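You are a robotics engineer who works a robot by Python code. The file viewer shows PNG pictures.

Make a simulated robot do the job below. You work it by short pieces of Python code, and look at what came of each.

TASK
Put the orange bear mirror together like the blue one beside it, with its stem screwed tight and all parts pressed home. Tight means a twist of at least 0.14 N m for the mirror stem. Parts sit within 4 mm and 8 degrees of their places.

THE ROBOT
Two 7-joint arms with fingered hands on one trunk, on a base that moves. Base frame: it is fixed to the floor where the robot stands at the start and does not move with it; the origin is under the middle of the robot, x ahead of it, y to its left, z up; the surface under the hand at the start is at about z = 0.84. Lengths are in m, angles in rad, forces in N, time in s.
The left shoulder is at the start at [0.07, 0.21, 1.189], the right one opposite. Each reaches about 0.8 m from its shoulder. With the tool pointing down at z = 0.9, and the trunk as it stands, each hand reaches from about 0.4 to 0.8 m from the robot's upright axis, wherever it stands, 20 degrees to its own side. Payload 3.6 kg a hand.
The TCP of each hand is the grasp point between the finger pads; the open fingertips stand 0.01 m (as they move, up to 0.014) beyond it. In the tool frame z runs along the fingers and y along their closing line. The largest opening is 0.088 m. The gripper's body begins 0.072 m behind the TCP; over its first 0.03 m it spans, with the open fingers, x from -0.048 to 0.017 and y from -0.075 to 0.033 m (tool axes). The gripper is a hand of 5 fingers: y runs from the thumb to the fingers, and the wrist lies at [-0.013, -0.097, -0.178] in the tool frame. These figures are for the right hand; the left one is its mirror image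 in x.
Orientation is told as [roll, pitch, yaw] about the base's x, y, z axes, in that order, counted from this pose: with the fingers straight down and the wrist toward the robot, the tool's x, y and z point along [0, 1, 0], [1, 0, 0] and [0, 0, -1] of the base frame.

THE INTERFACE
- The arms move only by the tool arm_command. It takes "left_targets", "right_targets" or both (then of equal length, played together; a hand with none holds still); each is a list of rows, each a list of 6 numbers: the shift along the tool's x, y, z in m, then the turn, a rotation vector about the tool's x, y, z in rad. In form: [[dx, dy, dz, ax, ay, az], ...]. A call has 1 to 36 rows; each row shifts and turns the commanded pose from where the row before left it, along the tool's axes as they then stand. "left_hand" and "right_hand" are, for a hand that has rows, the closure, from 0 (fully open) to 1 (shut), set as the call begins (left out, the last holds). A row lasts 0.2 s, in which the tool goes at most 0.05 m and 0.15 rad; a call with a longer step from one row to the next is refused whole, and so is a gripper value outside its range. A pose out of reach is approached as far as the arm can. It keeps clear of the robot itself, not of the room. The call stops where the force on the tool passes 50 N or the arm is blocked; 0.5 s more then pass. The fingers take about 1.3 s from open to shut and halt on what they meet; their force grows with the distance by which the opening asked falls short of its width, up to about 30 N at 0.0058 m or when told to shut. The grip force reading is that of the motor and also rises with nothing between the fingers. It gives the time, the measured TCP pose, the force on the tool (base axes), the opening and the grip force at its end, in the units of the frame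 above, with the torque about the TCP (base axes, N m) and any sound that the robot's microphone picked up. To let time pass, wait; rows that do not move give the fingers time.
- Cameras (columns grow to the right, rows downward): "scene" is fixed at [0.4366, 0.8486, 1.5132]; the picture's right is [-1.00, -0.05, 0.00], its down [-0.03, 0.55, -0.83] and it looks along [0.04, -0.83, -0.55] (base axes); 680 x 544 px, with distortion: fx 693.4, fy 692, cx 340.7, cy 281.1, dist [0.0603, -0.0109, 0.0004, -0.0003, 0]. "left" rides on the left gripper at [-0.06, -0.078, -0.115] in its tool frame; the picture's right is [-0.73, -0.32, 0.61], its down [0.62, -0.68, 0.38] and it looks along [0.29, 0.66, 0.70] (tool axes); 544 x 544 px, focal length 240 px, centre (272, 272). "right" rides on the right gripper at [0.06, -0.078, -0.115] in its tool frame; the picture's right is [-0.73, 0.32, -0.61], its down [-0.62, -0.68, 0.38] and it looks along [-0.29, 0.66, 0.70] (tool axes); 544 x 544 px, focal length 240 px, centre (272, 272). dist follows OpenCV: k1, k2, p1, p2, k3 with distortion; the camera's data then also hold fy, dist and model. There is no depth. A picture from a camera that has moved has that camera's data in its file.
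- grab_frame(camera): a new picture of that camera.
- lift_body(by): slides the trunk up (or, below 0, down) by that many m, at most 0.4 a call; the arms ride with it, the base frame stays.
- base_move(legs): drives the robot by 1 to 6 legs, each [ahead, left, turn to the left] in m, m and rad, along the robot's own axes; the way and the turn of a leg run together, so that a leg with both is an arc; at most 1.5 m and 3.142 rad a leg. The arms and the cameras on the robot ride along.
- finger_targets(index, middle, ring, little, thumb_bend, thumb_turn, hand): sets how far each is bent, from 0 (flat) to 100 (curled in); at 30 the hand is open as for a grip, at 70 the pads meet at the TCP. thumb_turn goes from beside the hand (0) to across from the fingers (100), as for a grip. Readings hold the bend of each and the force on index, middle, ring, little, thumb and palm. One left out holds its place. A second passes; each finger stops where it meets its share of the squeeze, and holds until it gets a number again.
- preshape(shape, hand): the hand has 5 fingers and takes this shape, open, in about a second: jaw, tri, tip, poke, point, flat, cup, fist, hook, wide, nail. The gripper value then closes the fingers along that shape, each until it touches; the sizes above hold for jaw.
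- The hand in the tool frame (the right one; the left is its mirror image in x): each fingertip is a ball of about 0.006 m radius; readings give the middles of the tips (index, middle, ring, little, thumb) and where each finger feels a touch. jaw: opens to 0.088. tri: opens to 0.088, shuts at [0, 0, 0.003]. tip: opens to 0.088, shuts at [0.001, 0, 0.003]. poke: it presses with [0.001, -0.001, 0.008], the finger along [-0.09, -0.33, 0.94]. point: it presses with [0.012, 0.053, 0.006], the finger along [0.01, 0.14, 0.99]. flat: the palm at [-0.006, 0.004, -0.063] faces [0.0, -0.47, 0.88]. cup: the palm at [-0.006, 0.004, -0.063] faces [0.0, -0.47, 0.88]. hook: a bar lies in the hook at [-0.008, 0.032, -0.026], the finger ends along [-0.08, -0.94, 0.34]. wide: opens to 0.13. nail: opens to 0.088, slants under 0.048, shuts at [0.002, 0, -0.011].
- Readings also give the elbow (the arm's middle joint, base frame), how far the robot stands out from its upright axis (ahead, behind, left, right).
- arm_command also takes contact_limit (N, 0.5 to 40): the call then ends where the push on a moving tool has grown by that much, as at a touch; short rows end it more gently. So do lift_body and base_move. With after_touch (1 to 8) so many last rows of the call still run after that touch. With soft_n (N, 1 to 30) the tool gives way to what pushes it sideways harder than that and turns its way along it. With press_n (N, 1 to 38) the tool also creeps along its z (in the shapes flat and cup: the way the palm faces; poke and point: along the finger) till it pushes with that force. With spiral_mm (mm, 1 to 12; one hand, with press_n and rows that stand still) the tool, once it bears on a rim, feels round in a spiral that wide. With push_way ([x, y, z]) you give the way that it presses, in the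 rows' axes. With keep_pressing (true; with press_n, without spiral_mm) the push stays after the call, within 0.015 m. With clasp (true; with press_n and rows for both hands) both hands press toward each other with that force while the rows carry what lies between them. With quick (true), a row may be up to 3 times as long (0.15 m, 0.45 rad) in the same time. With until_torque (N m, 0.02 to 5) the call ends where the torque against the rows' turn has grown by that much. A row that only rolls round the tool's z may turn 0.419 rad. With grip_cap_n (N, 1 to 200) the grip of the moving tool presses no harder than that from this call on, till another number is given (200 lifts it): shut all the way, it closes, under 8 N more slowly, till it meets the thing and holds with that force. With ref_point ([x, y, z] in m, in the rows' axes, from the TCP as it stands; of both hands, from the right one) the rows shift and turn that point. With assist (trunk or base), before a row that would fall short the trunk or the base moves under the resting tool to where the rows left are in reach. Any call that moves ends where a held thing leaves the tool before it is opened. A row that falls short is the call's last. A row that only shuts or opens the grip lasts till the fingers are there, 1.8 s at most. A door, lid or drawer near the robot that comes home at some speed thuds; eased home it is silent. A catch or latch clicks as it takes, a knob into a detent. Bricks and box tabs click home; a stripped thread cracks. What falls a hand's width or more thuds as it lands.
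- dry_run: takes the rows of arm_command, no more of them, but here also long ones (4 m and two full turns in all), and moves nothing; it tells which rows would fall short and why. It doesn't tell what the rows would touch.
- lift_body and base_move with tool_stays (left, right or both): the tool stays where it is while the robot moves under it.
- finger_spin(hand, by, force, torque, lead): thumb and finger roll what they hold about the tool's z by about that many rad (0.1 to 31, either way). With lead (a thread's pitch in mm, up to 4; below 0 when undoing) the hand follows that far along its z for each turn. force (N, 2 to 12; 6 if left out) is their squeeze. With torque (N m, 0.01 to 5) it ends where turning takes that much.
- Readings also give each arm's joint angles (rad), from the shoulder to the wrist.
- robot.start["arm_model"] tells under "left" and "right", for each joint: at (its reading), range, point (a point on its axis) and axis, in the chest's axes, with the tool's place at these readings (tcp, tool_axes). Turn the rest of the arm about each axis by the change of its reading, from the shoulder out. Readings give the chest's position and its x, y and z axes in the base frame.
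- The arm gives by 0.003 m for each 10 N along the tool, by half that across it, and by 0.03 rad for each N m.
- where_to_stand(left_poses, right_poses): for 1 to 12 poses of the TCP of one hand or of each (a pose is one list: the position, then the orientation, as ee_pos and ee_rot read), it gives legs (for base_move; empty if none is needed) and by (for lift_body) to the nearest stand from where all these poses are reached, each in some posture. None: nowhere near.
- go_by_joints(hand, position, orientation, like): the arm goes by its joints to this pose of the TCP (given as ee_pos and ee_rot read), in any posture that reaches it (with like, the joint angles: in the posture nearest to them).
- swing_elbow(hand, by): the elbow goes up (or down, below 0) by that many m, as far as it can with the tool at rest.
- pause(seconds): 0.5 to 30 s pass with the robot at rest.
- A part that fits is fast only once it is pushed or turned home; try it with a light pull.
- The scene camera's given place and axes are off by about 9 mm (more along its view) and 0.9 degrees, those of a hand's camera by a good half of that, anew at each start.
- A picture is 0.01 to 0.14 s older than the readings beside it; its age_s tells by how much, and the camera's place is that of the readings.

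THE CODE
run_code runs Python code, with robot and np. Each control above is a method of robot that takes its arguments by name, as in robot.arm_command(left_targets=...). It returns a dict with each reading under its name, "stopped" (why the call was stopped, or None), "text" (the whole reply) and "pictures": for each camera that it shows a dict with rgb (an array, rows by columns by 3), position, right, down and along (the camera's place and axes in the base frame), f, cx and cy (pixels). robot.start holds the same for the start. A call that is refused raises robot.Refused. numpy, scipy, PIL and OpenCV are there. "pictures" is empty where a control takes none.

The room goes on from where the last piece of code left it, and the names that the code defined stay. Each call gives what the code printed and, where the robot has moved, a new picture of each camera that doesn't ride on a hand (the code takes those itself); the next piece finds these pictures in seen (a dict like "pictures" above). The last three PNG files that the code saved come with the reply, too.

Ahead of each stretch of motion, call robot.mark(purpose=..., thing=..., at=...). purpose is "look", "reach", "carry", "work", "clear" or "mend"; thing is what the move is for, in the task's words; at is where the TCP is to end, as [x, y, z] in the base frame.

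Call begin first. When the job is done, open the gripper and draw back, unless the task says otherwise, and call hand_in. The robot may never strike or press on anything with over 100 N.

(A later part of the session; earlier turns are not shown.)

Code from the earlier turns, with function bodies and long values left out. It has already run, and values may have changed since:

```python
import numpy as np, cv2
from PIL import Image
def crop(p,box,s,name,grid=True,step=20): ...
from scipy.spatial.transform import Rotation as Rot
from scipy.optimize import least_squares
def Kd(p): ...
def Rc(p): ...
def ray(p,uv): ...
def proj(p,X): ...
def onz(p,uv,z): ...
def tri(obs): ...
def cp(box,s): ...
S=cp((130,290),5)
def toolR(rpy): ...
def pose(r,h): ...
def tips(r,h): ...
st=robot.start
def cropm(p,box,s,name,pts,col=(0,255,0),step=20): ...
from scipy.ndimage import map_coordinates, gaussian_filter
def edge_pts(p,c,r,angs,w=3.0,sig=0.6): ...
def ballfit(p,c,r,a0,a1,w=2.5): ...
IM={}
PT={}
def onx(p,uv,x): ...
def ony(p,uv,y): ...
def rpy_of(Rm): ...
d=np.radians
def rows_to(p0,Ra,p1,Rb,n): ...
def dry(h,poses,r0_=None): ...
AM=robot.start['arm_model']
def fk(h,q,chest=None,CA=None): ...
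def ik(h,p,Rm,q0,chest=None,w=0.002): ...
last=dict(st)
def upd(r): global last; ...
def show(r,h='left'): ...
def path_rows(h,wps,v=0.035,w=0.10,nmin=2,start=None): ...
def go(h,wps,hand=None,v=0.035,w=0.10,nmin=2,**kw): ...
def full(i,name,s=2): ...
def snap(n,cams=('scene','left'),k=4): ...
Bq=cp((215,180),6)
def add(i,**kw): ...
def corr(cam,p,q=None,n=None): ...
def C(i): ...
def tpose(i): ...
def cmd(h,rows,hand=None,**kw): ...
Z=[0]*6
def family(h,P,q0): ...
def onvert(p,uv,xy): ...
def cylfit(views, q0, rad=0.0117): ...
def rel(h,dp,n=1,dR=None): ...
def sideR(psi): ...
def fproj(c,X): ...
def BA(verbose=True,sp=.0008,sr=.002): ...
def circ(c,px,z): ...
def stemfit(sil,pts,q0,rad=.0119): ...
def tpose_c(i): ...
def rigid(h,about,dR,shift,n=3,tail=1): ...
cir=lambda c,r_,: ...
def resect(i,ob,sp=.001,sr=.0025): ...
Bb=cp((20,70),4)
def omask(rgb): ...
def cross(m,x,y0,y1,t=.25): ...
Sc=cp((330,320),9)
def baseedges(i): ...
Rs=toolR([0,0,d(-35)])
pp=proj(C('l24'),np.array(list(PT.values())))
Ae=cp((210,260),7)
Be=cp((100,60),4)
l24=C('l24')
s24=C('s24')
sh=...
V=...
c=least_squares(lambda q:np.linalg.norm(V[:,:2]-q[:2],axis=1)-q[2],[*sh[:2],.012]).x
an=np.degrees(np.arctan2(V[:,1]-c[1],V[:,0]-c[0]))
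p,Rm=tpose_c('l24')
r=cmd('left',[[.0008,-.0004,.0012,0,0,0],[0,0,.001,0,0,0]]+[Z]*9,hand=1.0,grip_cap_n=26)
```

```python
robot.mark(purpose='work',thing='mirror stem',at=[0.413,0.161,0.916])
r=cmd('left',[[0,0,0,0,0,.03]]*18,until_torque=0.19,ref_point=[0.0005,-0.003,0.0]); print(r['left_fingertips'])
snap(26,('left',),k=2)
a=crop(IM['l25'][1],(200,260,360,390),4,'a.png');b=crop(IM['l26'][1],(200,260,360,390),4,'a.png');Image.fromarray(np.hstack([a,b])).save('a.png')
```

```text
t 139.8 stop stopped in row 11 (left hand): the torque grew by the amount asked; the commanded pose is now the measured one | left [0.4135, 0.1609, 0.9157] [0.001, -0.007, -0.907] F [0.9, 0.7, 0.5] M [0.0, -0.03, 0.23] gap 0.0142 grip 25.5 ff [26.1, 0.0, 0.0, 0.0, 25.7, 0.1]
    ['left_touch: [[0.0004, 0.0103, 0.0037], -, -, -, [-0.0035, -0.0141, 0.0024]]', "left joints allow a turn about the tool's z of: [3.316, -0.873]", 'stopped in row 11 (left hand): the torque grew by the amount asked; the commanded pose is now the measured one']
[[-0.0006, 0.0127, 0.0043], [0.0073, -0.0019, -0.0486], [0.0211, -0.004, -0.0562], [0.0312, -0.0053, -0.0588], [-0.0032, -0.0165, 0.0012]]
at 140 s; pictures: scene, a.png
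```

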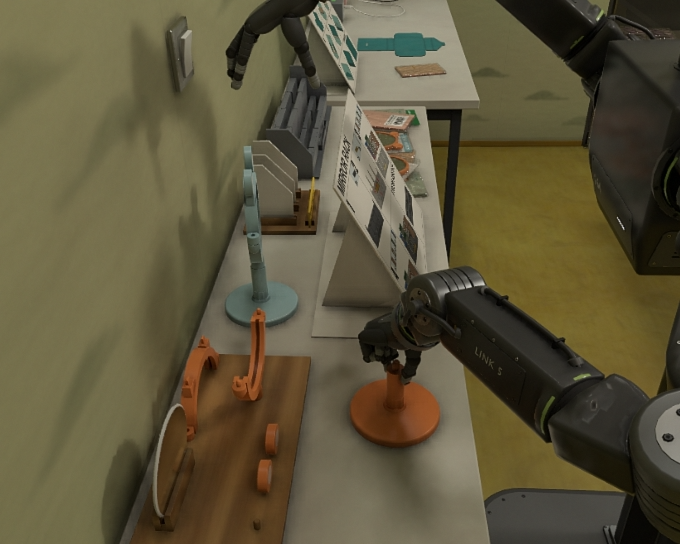

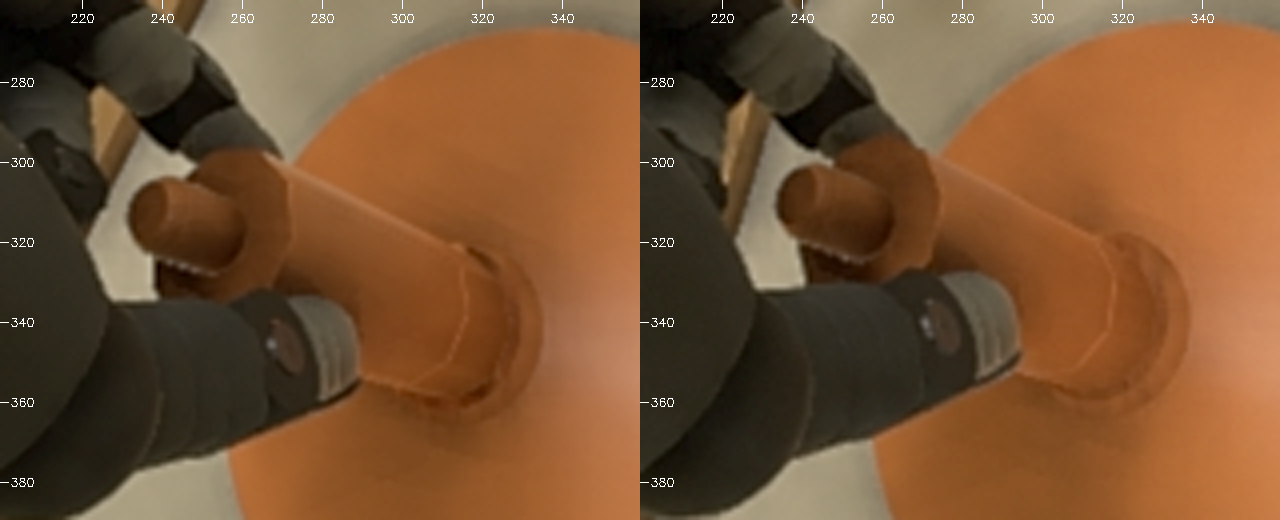

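```python
robot.mark(purpose='clear',thing='mirror stem',at=[0.42,0.162,0.965])
p,Rm=pose(last,'left')
rows=[Z,Z,Z]+path_rows('left',[(p+[0,0,.03],Rm),([.43,.162,.972],toolR([0,0,d(-35)]))],v=.02)
r=cmd('left',rows,hand=0.35)
snap(27)
def fam(P,rpy,dz):
    ch=np.array(st['chest position'])+[0,0,dz]; rg=np.array(AM['left']['range']); Rm=toolR(rpy); out=[]; q=np.array([1.2,1.0,-1.4,2.3,.7,-1.3,1.2])
    for ez in np.arange(-.15,.28,0.05):
        def res(q):
            a,b,pts=fk('left',q,ch); return np.r_[a-P,0.2*Rot.from_matrix(Rm.T@b).as_rotvec(),0.1*(pts[3][2]-ch[2]-ez)]
        f=least_squares(res,q,bounds=(rg[:,0],rg[:,1]),max_nfev=40)
        if np.linalg.norm(f.fun)<5e-4: out.append((round(ez,2),round(min(np.min(f.x-rg[:,0]),np.min(rg[:,1]-f.x)),2),round(f.x[3],2),round(f.x[5],2)))
    return [tuple(map(float,o)) for o in out]
for dz in(0,.1,.2):
    for z in(.955,1.07,1.14): print(dz,z,fam(np.array([.4125,.1625,z]),[0,0,0],dz))
```

```text
t 143.5 stop None | left [0.4296, 0.1609, 0.9721] [-0.004, 0.0, -0.615] F [0.7, -0.5, 0.0] M [0.03, -0.01, -0.01] gap 0.058 grip 0.1 ff [0.0, 0.0, 0.0, 0.0, 0.1, 0.1]
    ["left joints allow a turn about the tool's z of: [2.443, -0.524]"]
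0 0.955 [(0.0, 0.05, 2.46, -1.37), (0.05, 0.05, 2.46, -1.24), (0.1, 0.05, 2.46, -1.11)]
0 1.07 [(0.1, 0.05, 2.46, -1.32), (0.15, 0.05, 2.46, -1.13), (0.2, 0.05, 2.46, -0.93)]
0 1.14 [(0.15, 0.13, 2.37, -1.28), (0.2, 0.14, 2.37, -1.06)]
0.1 0.955 [(-0.15, 0.0, 2.32, -1.41), (-0.1, 0.07, 2.32, -1.34), (-0.05, 0.15, 2.32, -1.26), (0.0, 0.19, 2.32, -1.17), (0.05, 0.0, 2.32, -1.08)]
0.1 1.07 [(0.0, 0.01, 2.47, -1.4), (0.05, 0.04, 2.47, -1.27), (0.1, 0.04, 2.47, -1.13), (0.15, 0.0, 2.47, -0.99)]
0.1 1.14 [(0.05, 0.0, 2.48, -1.41), (0.1, 0.03, 2.48, -1.26), (0.15, 0.03, 2.48, -1.08), (0.2, 0.0, 2.48, -0.9)]
0.2 0.955 [(-0.15, 0.24, 2.07, -1.17), (-0.1, 0.28, 2.07, -1.13), (-0.05, 0.13, 2.07, -1.08)]
0.2 1.07 [(-0.1, 0.04, 2.35, -1.37), (-0.05, 0.12, 2.35, -1.29), (0.0, 0.17, 2.35, -1.2), (0.05, 0.06, 2.35, -1.1)]
0.2 1.14 [(0.0, 0.06, 2.45, -1.33), (0.05, 0.06, 2.45, -1.21), (0.1, 0.06, 2.45, -1.08)]
at 144 s; pictures: scene
```

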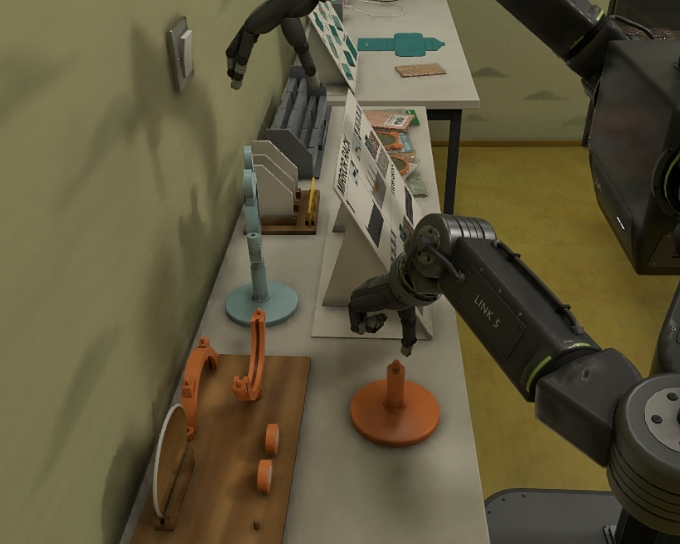

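```python
_sm={}
def smimg(i,sig=.6):
    if i not in _sm or _sm[i][0] is not IM[i][1]['rgb']:
        _sm[i]=(IM[i][1]['rgb'],np.stack([gaussian_filter(IM[i][1]['rgb'][...,k].astype(float),sig) for k in range(3)],-1))
    return _sm[i][1]
def find_edges(i,uv,nrm,w):
    img=smimg(i); ts=np.arange(-w,w+1e-6,.2); P=uv[:,None,:]+ts[None,:,None]*nrm[:,None,:]
    V=np.stack([map_coordinates(img[...,k],[P[...,1],P[...,0]],order=3,prefilter=False,mode='nearest') for k in range(3)],-1)
    g=np.linalg.norm(np.gradient(V,axis=1),axis=2)/.2; j=np.argmax(g*np.exp(-.5*(ts/(1.2*w))**2),1)
    ok=(j>0)&(j<len(ts)-1)&(g[np.arange(len(j)),j]>4)&(uv>2).all(1)&(uv[:,0]<img.shape[1]-3)&(uv[:,1]<img.shape[0]-3)
    return uv+ts[j][:,None]*nrm,ok
def edgefit(model,q0,scale,ws=(3,2,1.5),extra=None):
    """model(q)-> list of (img id, Nx3 polyline)"""
    q=np.array(q0,float); cams={}
    for w in ws:
        E=[]
        for i,P in model(q):
            cams.setdefault(i,C(i)); uv=fproj(cams[i],P); t=np.gradient(uv,axis=0); t/=np.linalg.norm(t,axis=1)[:,None]; n=np.stack([-t[:,1],t[:,0]],1)
            e,ok=find_edges(i,uv,n,w); E.append((e,n,ok))
        def res(q):
            o=np.concatenate([((fproj(cams[i],P)-e)*n).sum(1)[ok] for (i,P),(e,n,ok) in zip(model(q),E)])
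            return o if extra is None else np.r_[o,extra(q)]
        f=least_squares(res,q,x_scale=scale,loss='cauchy',f_scale=.5); q=f.x
    print('fit',q,'median err',np.median(np.abs(f.fun)).round(2),len(f.fun)); return q
def arc(c,Rm,r_,a0,a1,dx=0,n=30):
    a=np.radians(np.linspace(a0,a1,n)); return np.array(c)+np.stack([dx+0*a,r_*np.cos(a),r_*np.sin(a)],1)@Rm.T
def Rz(a): return Rot.from_rotvec([0,0,a]).as_matrix()
def overlay(i,curves,box,s,name,step=20):
    im=crop(IM[i][1],box,s,name,step=step).copy(); c=C(i)
    for P in curves:
        for u_ in fproj(c,np.atleast_2d(P)):
            if np.all(np.abs(u_)<3000): cv2.circle(im,(int((u_[0]-box[0]+.5)*s),int((u_[1]-box[1]+.5)*s)),1,(0,255,0),-1)
    Image.fromarray(im).save(name); return im
cl=(PT['lowpegL']+PT['lowpegR'])/2; dl=PT['lowpegL']-PT['lowpegR']; Rl=Rz(np.arctan2(-dl[0],dl[1])); print(cl,np.linalg.norm(dl),np.degrees(np.arctan2(-dl[0],dl[1])))
cu=(PT['upholeL']+PT['upholeR'])/2; du=PT['upholeL']-PT['upholeR']; Ru=Rz(np.arctan2(-du[0],du[1])); print(cu,np.linalg.norm(du),np.degrees(np.arctan2(-du[0],du[1])))
def mlow(q):
    c=np.r_[cl[:2],q[0]]; o=[]
    for i in('l1','l4','l12','l0'):
        o+=[(i,arc(c,Rl,q[1],200,255,-q[3])),(i,arc(c,Rl,q[1],290,345,-q[3])),(i,arc(c,Rl,q[2],190,350,-q[3]))]
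    for i in('l1','l4','l0'): o+=[(i,arc(c,Rl,q[2],250,350,q[3]))]
    return o
ql=edgefit(mlow,[.937,.067,.054,.008],[.001]*4,ws=(4,3,2,1.5))
c=np.r_[cl[:2],ql[0]]
cur=[arc(c,Rl,ql[1],180,360,-ql[3],60),arc(c,Rl,ql[2],180,360,-ql[3],60),arc(c,Rl,ql[2],180,360,ql[3],60)]
overlay('l4',cur,(205,90,335,260),7,'a.png'); overlay('l12',cur,(240,165,370,295),8,'b.png')
```

```text
[0.608  0.1429 0.9469] 0.1512971390825359 -0.893321894014834
[0.6818 0.1474 0.864 ] 0.15209108510361113 -0.9873177017750739
fit [0.9369 0.0698 0.0527 0.0071] median err 0.31 403
at 144 s; pictures: a.png, b.png
```

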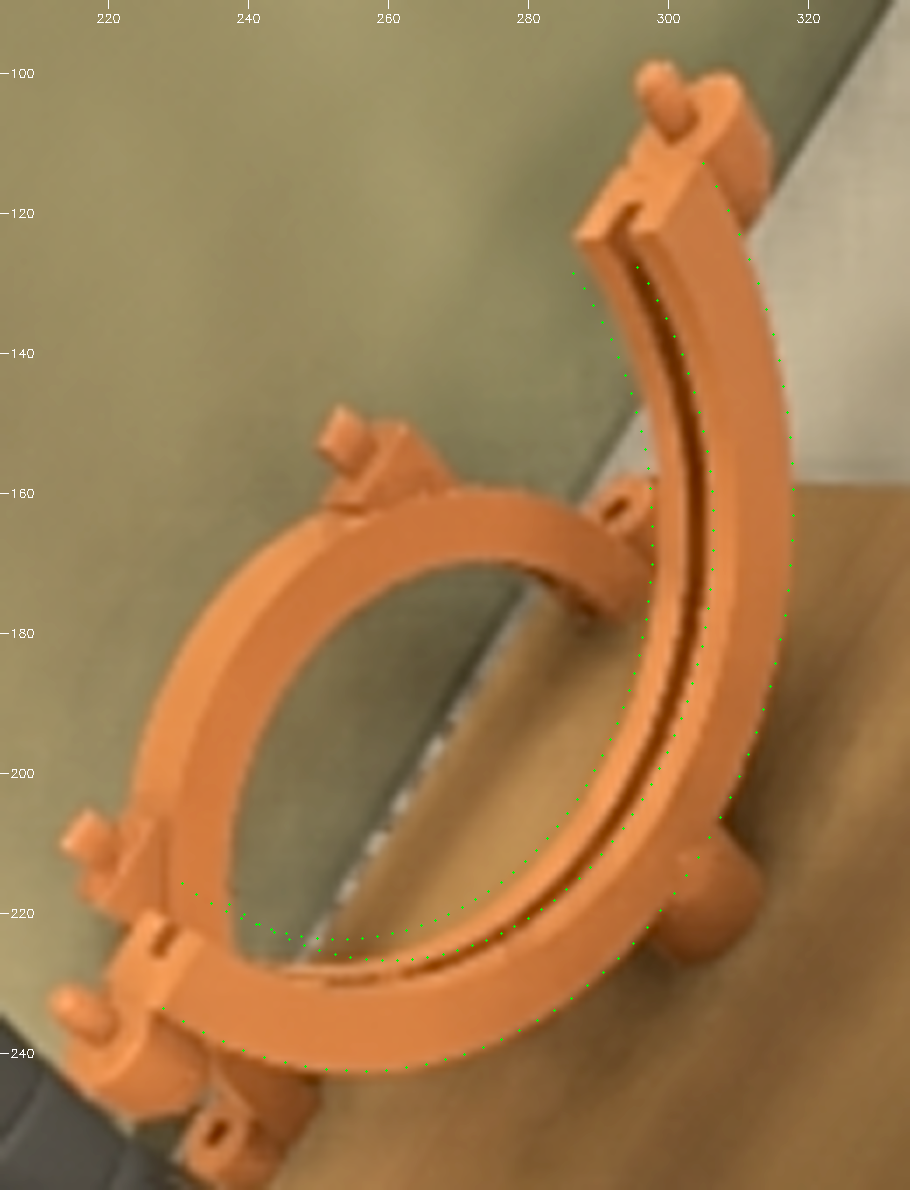

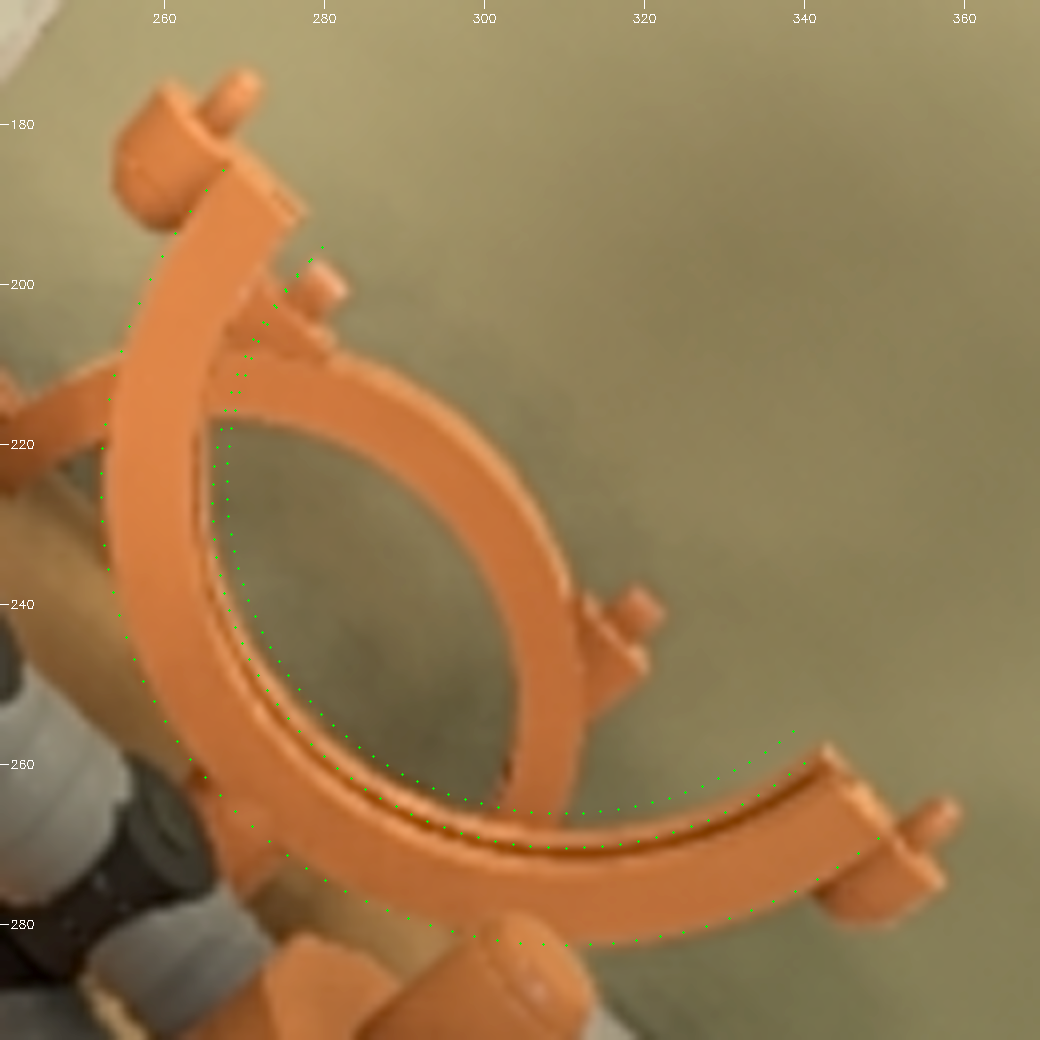

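```python
ql=edgefit(mlow,[.9375,.0698,.0562,.008],[.001]*4,ws=(1.2,1,1))
c=np.r_[cl[:2],ql[0]]
cur=[arc(c,Rl,ql[1],180,360,-ql[3],60),arc(c,Rl,ql[2],180,360,-ql[3],60),arc(c,Rl,ql[2],180,360,ql[3],60)]
a=overlay('l1',cur,(325,10,455,185),6,'a.png')
# glass: front rim circle
def gR(yaw,lean): return Rz(yaw)@Rot.from_rotvec([0,lean,0]).as_matrix()
def ringpts(i,px,X0):
    return [ray(C(i),u_) for u_ in px]
gobs={'l12':[Bb(*x) for x in[(579,200),(610,95),(735,32),(860,90),(935,260),(905,390),(830,455)]],
      'l1':[Bq(*x) for x in[(45,300),(120,170),(330,62),(470,105),(540,260),(100,615),(210,668)]],
      'l6':[(187,80),(194,35),(208,5),(192,127),(215,168),(250,187),(345,70),(338,28)],
      's0':[S(*x) for x in[(232,566),(165,625),(118,790),(104,950),(118,1090)]]}
def gres(q):
    c=q[:3];Rm=gR(q[4],q[5]); o=[]
    for i,px in gobs.items():
        P=np.vstack([fproj(C(i),arc(c,Rm,q[3],0,360,dx,361)) for dx in(-.0017,.0017)]).astype(np.float32); H=cv2.convexHull(P)
        o+=[cv2.pointPolygonTest(H,(float(u_[0]),float(u_[1])),True) for u_ in px]
    return np.array(o)
f=least_squares(gres,[.678,.315,.912,.06,0,0],x_scale=[.001]*4+[.01]*2,diff_step=None,jac=lambda q:np.stack([(gres(q+e)-gres(q-e))/(2*np.linalg.norm(e)) for e in np.diag([2e-4]*4+[2e-3]*2)],1)); qg=f.x; print(qg,np.round(f.fun,1))
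cur=[arc(qg[:3],gR(qg[4],qg[5]),qg[3],0,360,dx,90) for dx in(-.0017,.0017)]
overlay('l6',cur,(175,0,375,220),5,'b.png'); overlay('s27',cur,(140,390,210,540),7,'c.png')
```

```text
fit [0.9388 0.0704 0.0574 0.0083] median err 0.2 418
[ 0.674   0.3162  0.9133  0.0625 -0.0098 -0.0383] [ 1.2 -0.9 -0.7 -0.4 -0.   0.2  0.4  0.3  0.3  0.5 -0.8 -0.1  0.3 -0.2  1.4  0.7 -0.3 -0.6 -1.5  0.6  0.4 -0.3 -0.8 -0.9 -0.7 -0.   0.5]
at 144 s; pictures: a.png, b.png, c.png
```

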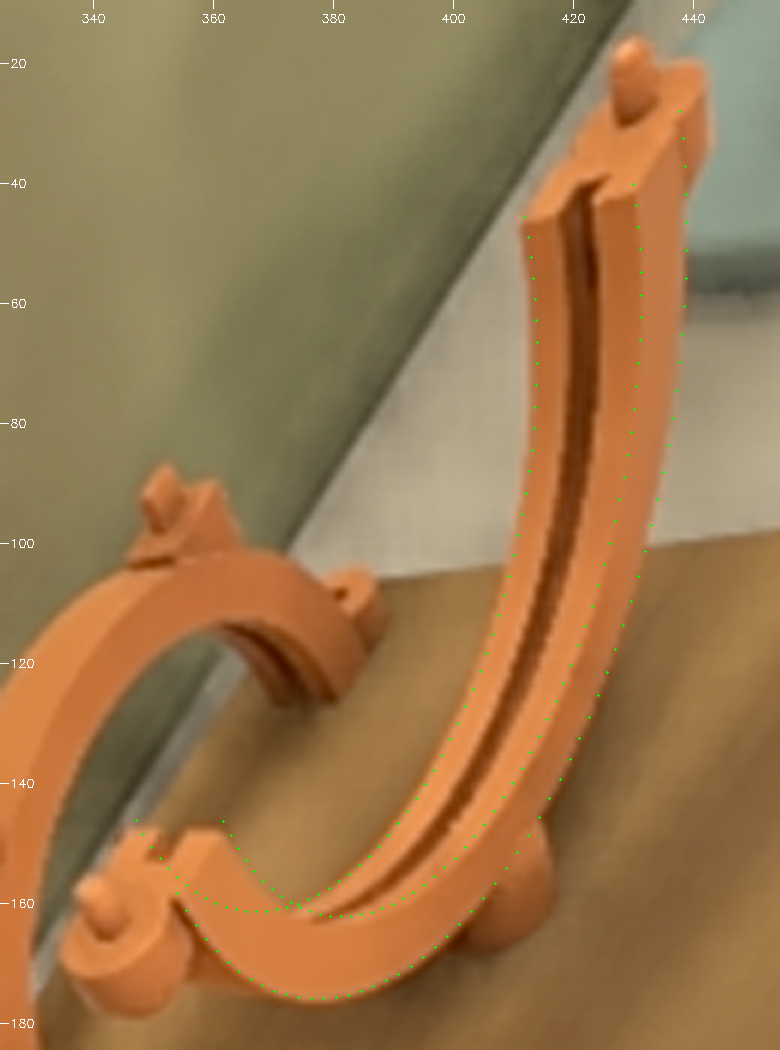

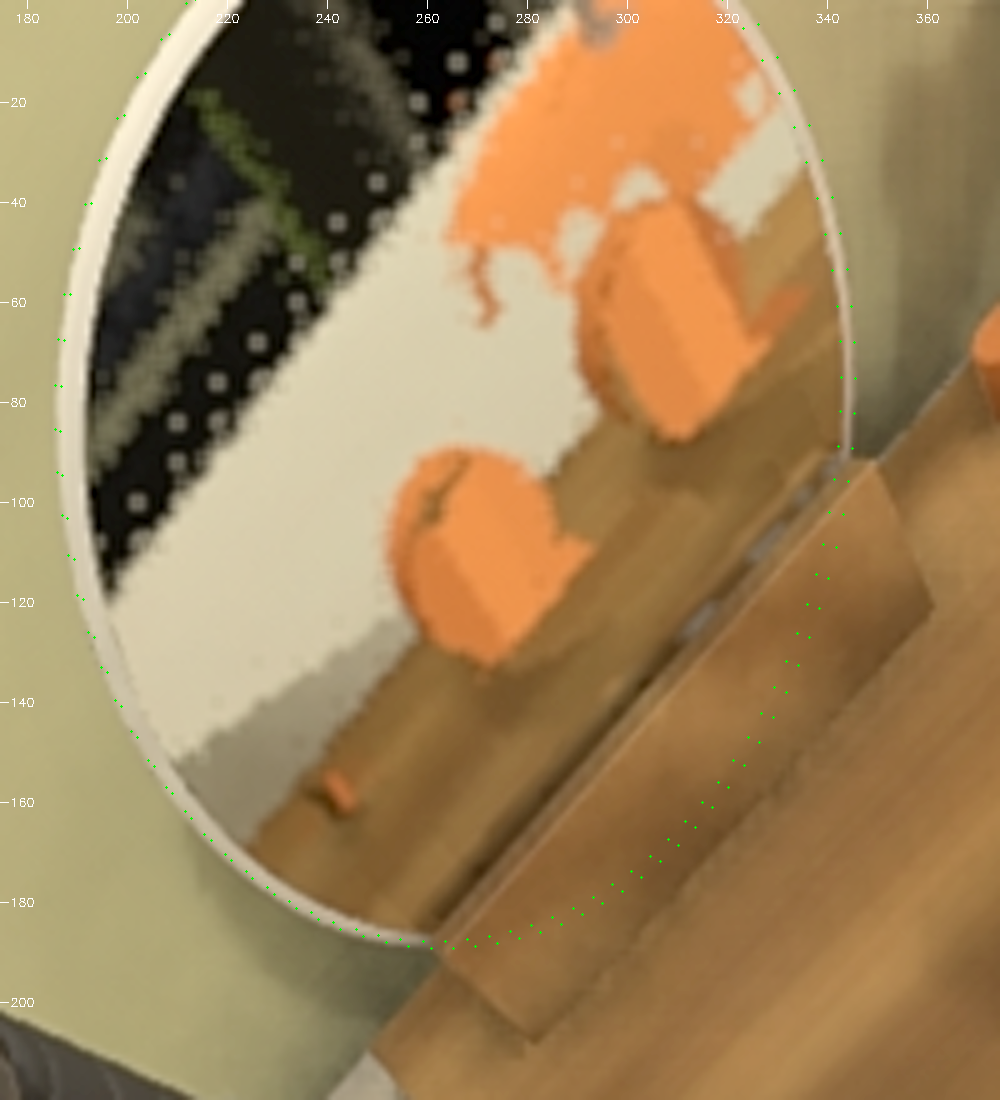

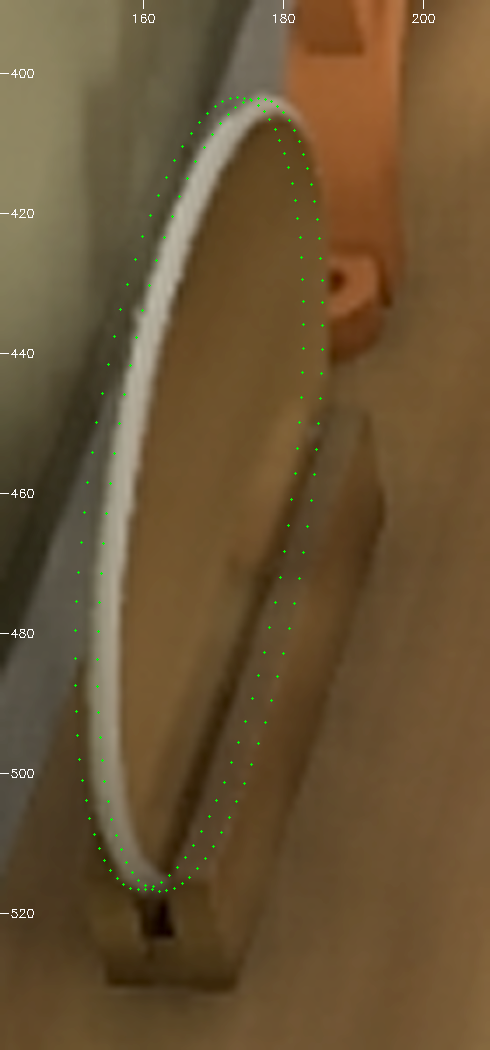

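```python
sx=.04
seq=[[.608,.143,.97,0,0,0],[.608,.143,.88,0,0,0],[.608,.143,.99,0,0,0],[.4125,.1625,.99,0,0,0],[.4125,.1625,.95,0,0,0],[.4125,.1625,1.08,0,0,0],[.674,.316,1.03,0,0,0],[.674,.316,.96,0,0,0],[.674,.316,1.05,0,0,0],[.4125,.1625,1.14,0,0,0],[.4125,.1625,1.05,0,0,0],[.4125,.1625,1.12,0,0,0],[.682,.147,1.0,0,0,0],[.682,.147,.91,0,0,0],[.682,.147,1.05,0,0,0],[.4125,.1625,1.16,0,0,0],[.4125,.1625,1.075,0,0,0]]
p,Rm=pose(last,'left')
print(dry('left',[[q[0]+sx]+q[1:] for q in seq],last)['text'])
q=np.array(last['left_joint angles'])
for P in seq:
    qq,e=ik('left',np.array(P[:3])+[sx,0,0],toolR(P[3:]),q); print(P[:3],np.round(qq,2),round(e,4),np.round(fk('left',qq)[2][3]-[sx,0,0],2))
```

```text
every row is in reach
left fingertips at the last pose, as now bent (base frame): [[0.487, 0.163, 1.072], [0.449, 0.17, 1.115], [0.446, 0.184, 1.122], [0.445, 0.193, 1.127], [0.417, 0.163, 1.071]]
[0.608, 0.143, 0.97] [ 1.23  0.55 -1.17  1.45  0.78 -1.3   0.84] 0.0 [0.29 0.35 1.11]
[0.608, 0.143, 0.88] [ 1.08  0.52 -1.2   1.36  0.66 -1.13  0.87] 0.0 [0.28 0.34 1.07]
[0.608, 0.143, 0.99] [ 1.26  0.55 -1.16  1.46  0.8  -1.33  0.84] 0.0 [0.3  0.35 1.12]
[0.4125, 0.1625, 0.99] [ 1.51  1.   -1.59  2.34  0.87 -1.41  1.4 ] 0.0001 [0.22 0.45 1.18]
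[0.4125, 0.1625, 0.95] [ 1.29  0.99 -1.49  2.32  0.72 -1.41  1.38] 0.0001 [0.22 0.45 1.14]
[0.4125, 0.1625, 1.08] [ 1.92  0.98 -1.69  2.31  1.19 -1.41  1.37] 0.0001 [0.21 0.45 1.25]
[0.674, 0.316, 1.03] [ 1.39  0.63 -1.08  0.94  1.06 -1.16  0.26] 0.0001 [0.29 0.37 1.16]
[0.674, 0.316, 0.96] [ 1.27  0.62 -1.1   0.92  1.04 -1.02  0.27] 0.0001 [0.29 0.37 1.12]
[0.674, 0.316, 1.05] [ 1.43  0.62 -1.08  0.93  1.07 -1.19  0.25] 0.0001 [0.29 0.37 1.16]
[0.4125, 0.1625, 1.14] [ 2.15  0.95 -1.75  2.23  1.4  -1.41  1.3 ] 0.0001 [0.2  0.44 1.3 ]
[0.4125, 0.1625, 1.05] [ 1.79  0.99 -1.66  2.33  1.09 -1.41  1.39] 0.0001 [0.22 0.45 1.23]
[0.4125, 0.1625, 1.12] [ 2.07  0.96 -1.73  2.26  1.33 -1.41  1.32] 0.0001 [0.21 0.45 1.28]
[0.682, 0.147, 1.0] [ 1.38  0.34 -1.18  0.96  0.88 -1.18  0.6 ] 0.0001 [0.32 0.29 1.14]
[0.682, 0.147, 0.91] [ 1.24  0.31 -1.21  0.88  0.82 -1.01  0.62] 0.0001 [0.32 0.28 1.1 ]
[0.682, 0.147, 1.05] [ 1.46  0.34 -1.16  0.95  0.92 -1.26  0.57] 0.0001 [0.33 0.29 1.17]
[0.4125, 0.1625, 1.16] [ 2.22  0.94 -1.77  2.2   1.46 -1.41  1.27] 0.0001 [0.2  0.44 1.31]
[0.4125, 0.1625, 1.075] [ 1.9   0.98 -1.69  2.31  1.18 -1.41  1.37] 0.0001 [0.22 0.45 1.25]
at 144 s; pictures: scene
```

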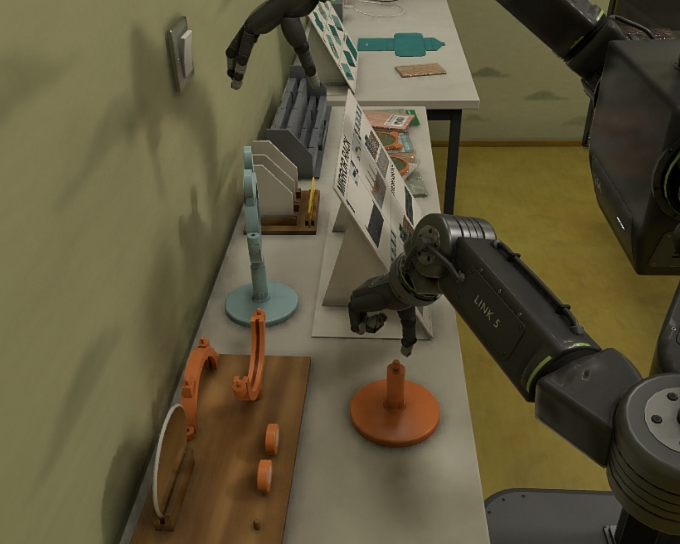

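```python
robot.mark(purpose='reach',thing='lower frame half of the mirror',at=[0.608,0.143,0.880])
r=upd(robot.base_move(legs=[[-0.035,0,0]])); show(r); print(r['robot x, y, heading'],r['chest position'])
r=upd(robot.preshape(shape='tri',hand='left')); show(r)
Rf=toolR([0,0,d(-0.9)])
r=go('left',[([.52,.15,.99],toolR([0,0,d(-10)])),([.598,.143,.975],Rf),([.608,.1428,.925],Rf)],hand=0.55,v=.028); print(r['left_fingertips'],r['left_joint angles'],r['left_elbow'])
snap(28); pp=proj(C('l28'),np.array(list(PT.values())))
c=np.r_[cl[:2],ql[0]]
curL=[arc(c,Rl,ql[1],180,360,-ql[3],60),arc(c,Rl,ql[2],180,360,-ql[3],60),arc(c,Rl,ql[2],180,360,ql[3],60)]
overlay('l28',curL+[np.array(list(PT.values()))],(100,100,500,500),3,'a.png')
overlay('s28',curL+[tips(last,'left')],(170,280,320,430),7,'b.png')
```

```text
t 145.2 stop None | left [0.3954, 0.1611, 0.9706] [-0.004, 0.0, -0.615] F [-0.7, 0.7, 0.3] M [-0.06, -0.02, 0.0] gap 0.058 grip 0.1 ff [0.0, 0.1, 0.0, 0.0, 0.1, 0.0]
[-0.0362, -0.0007, 0.0] [-0.0311, 0.0006, 1.1915]
t 146.1 stop None | left [0.394, 0.1614, 0.9717] [-0.004, -0.001, -0.615] F [0.1, -0.4, 0.5] M [-0.02, -0.04, -0.02] gap 0.0801 grip 0.1 ff [0.0, 0.0, 0.0, 0.1, 0.0, 0.0]
t 149.4 stop None | left [0.6088, 0.1427, 0.9235] [-0.001, -0.002, -0.017] F [-1.0, 0.3, 0.6] M [0.01, 0.03, 0.0] gap 0.0385 grip 0.0 ff [0.0, 0.0, 0.0, 0.0, 0.1, 0.1]
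    ["left joints allow a turn about the tool's z of: [1.571, -1.396]"]
[[-0.0068, 0.0264, 0.0029], [0.0073, 0.0262, 0.0033], [0.0209, -0.0062, -0.0455], [0.0308, -0.0071, -0.0513], [0.0003, -0.026, 0.003]] [1.264, 0.588, -1.391, 1.456, 0.801, -1.129, 0.953] [0.2941, 0.3569, 1.1158]
at 149 s; pictures: scene, a.png, b.png
```

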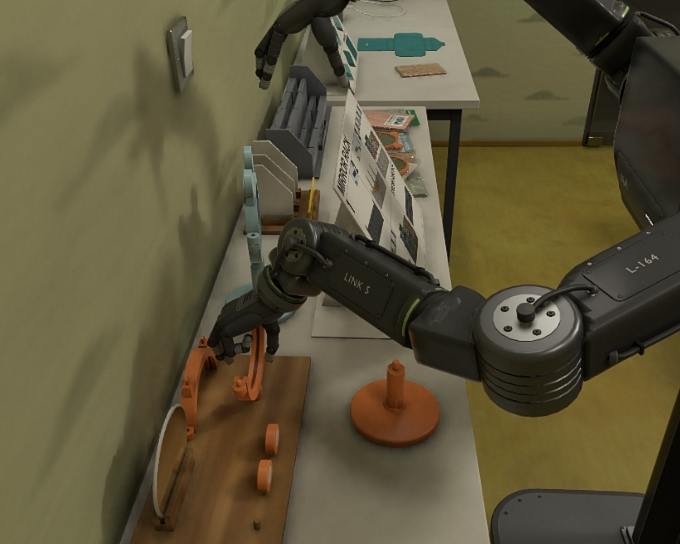

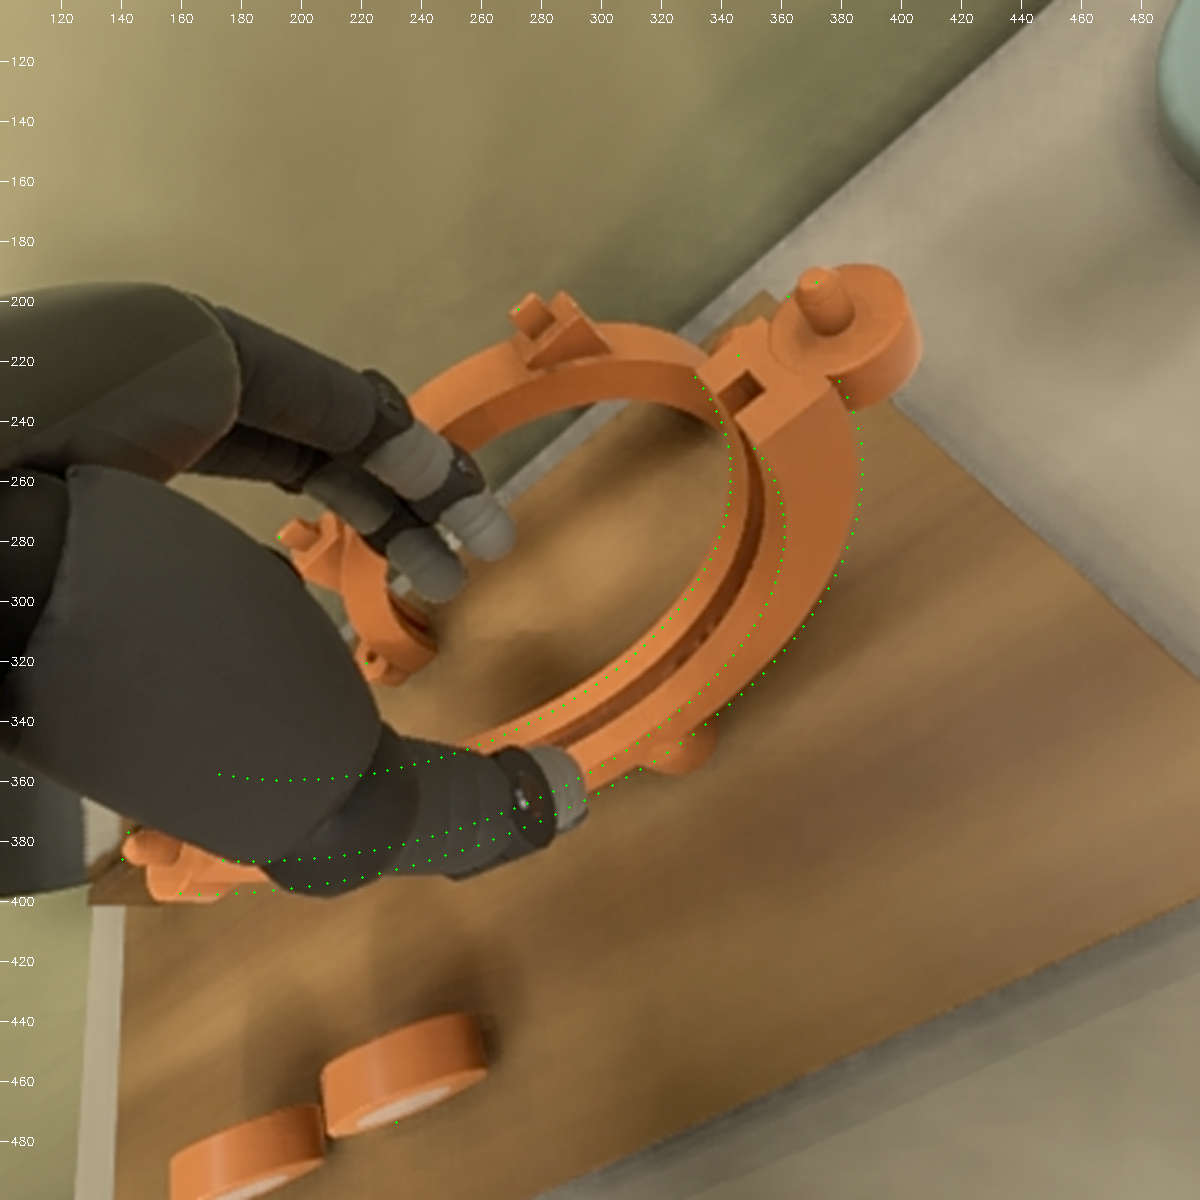

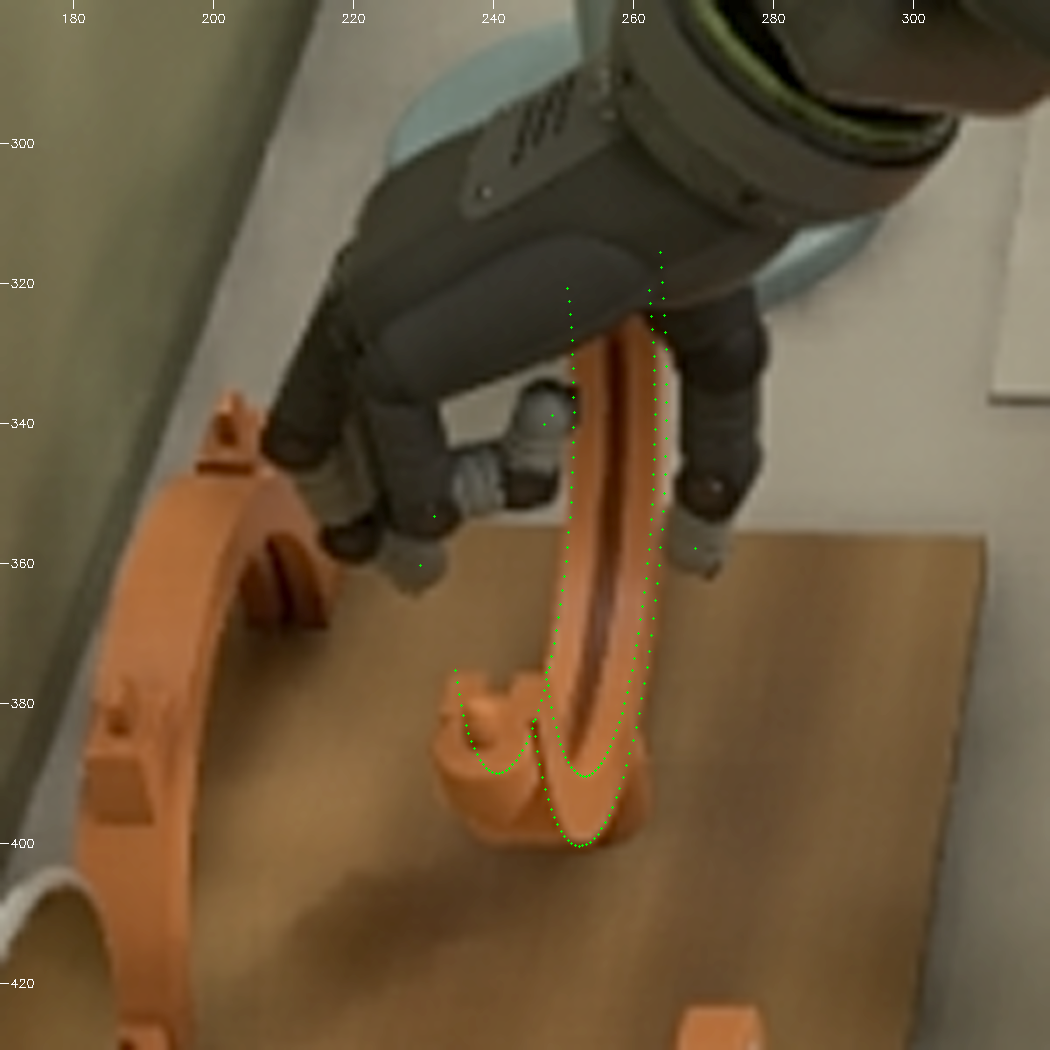

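```python
crop(IM['l28'][1],(320,175,420,265),11,'a.png',step=10)
crop(IM['l28'][1],(180,185,320,340),7,'b.png',step=10)
Sd=cp((170,280),7)
s=C('s28'); print('knuckle',ony(s,Sd(262,445),.149),ony(s,Sd(335,280),.149),ony(s,Sd(322,540),.149),'thumb back',ony(s,Sd(767,345),.143))
```

```text
knuckle [0.6624 0.149  0.949 ] [0.6438 0.149  0.9884] [0.6537 0.149  0.9258] thumb back [0.5657 0.143  0.9701]
at 149 s; pictures: a.png, b.png
```

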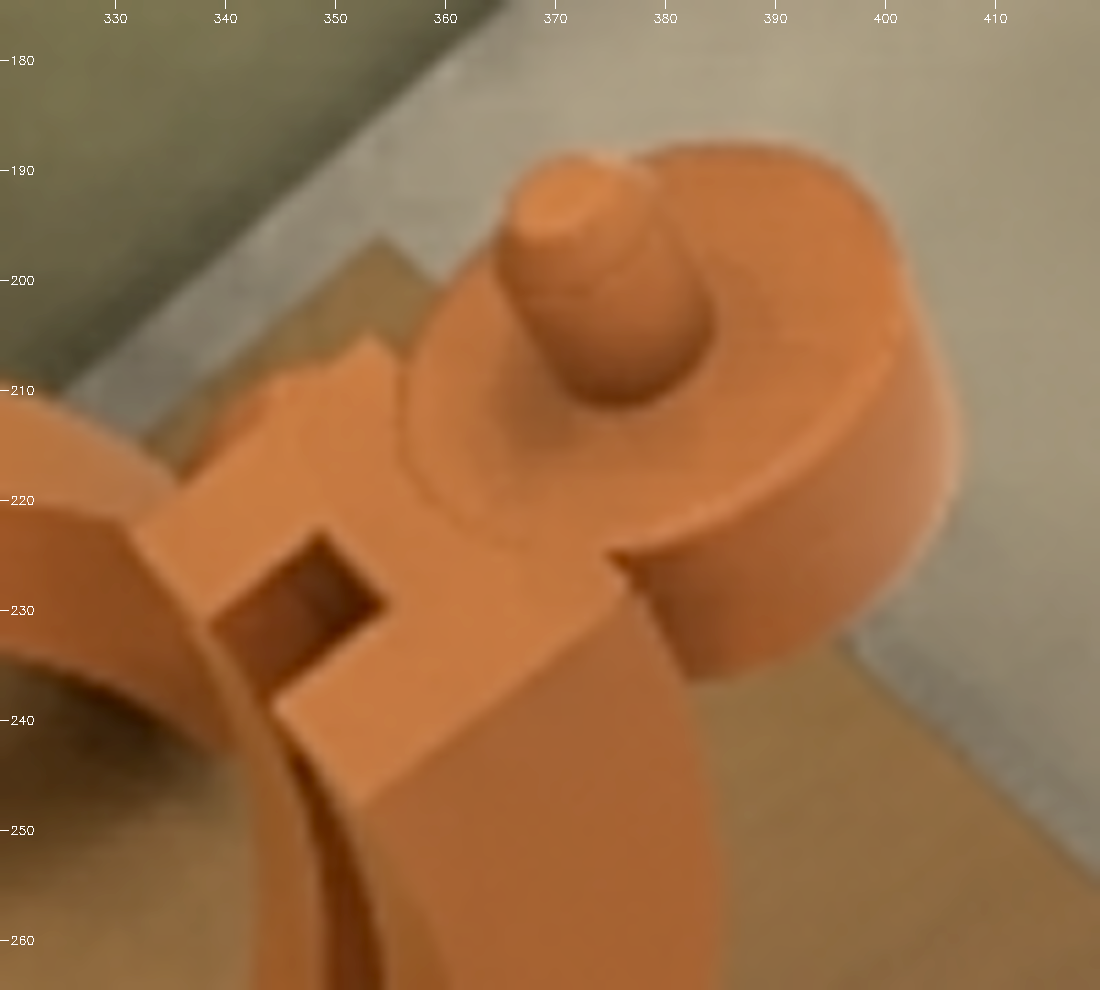

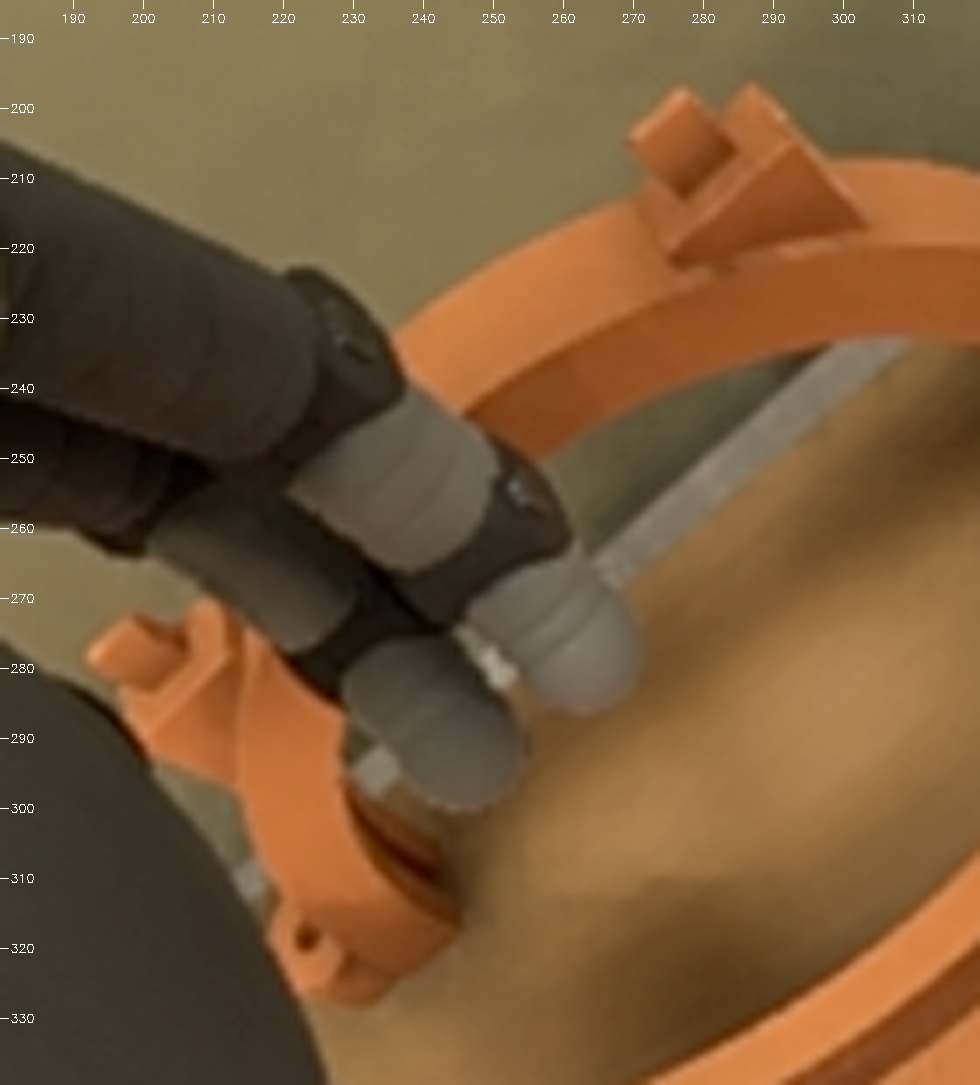

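```python
Af=cp((320,175),11);Bf=cp((180,185),7);Of=cp((100,100),3)
resect('l28',dict(lowpegR=Af(562,200),earpegR=Bf(660,118),earpegL=Bf(113,641),upholeL=Bf(308,937),lowpegL=Of(133,848)))
l28=C('l28'); pc,Rt=tpose_c('l28'); print(pc,tpose('l28')[0],last['left_ee_pos'],rpy_of(Rt))
zt=.938
for nm,uv in dict(inB=(130,530),grB=(210,628),grbB=(322,533),grbF=(387,604),grF=(274,706),inF=(357,803),outF=(632,585),outB=(370,338),pegfoot=(622,345)).items():
    print(nm,Rl.T@(onz(l28,Af(*uv),zt)-np.r_[cl[:2],zt]))
```

```text
resect l28 [-0.      0.0008 -0.0021 -0.0032 -0.0048 -0.0007] [ 0.4 -0.1 -0.3  0.2 -0.8  0.7 -0.3  0.2  0.2 -0.4]
[0.6085 0.1433 0.9251] [0.6105 0.1426 0.9236] [0.6088, 0.1427, 0.9235] [ 0.004  -0.0022 -0.0147]
inB [ 0.0097 -0.0577  0.    ]
grB [ 0.0028 -0.0576  0.    ]
grbB [ 0.0029 -0.0631  0.    ]
grbF [-0.0019 -0.063   0.    ]
grF [-0.0024 -0.0575  0.    ]
inF [-0.0084 -0.0575  0.    ]
outF [-0.0082 -0.0695  0.    ]
outB [ 0.0093 -0.0694  0.    ]
pegfoot [ 0.0007 -0.0752  0.    ]
at 149 s; pictures: none, as the robot has not moved
```

```python
rows=rel('left',[0.0005,0,-.036],2)+rel('left',[0,0,-.0095],2)+[Z]
r=cmd('left',rows,hand=0.62,contact_limit=4)
snap(29,k=2)
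overlay('l29',curL,(170,130,420,420),4,'a.png')
overlay('s29',curL+[tips(last,'left')],(170,300,300,420),8,'b.png')
print(tpose('l29')[0],r['left_fingertips'])
```

```text
t 151.7 stop None | left [0.6093, 0.1417, 0.8792] [-0.001, 0.0, -0.017] F [-0.3, -0.1, -0.5] M [-0.01, 0.01, 0.02] gap 0.0323 grip 0.1 ff [0.0, 0.0, 0.1, 0.0, 0.0, 0.0]
    ["left joints allow a turn about the tool's z of: [1.396, -1.396]"]
[0.6105 0.1414 0.8788] [[-0.0072, 0.0235, 0.003], [0.0069, 0.0215, 0.0031], [0.0214, -0.0053, -0.0472], [0.0312, -0.0063, -0.0518], [-0.0003, -0.0227, 0.0028]]
at 152 s; pictures: scene, a.png, b.png
```

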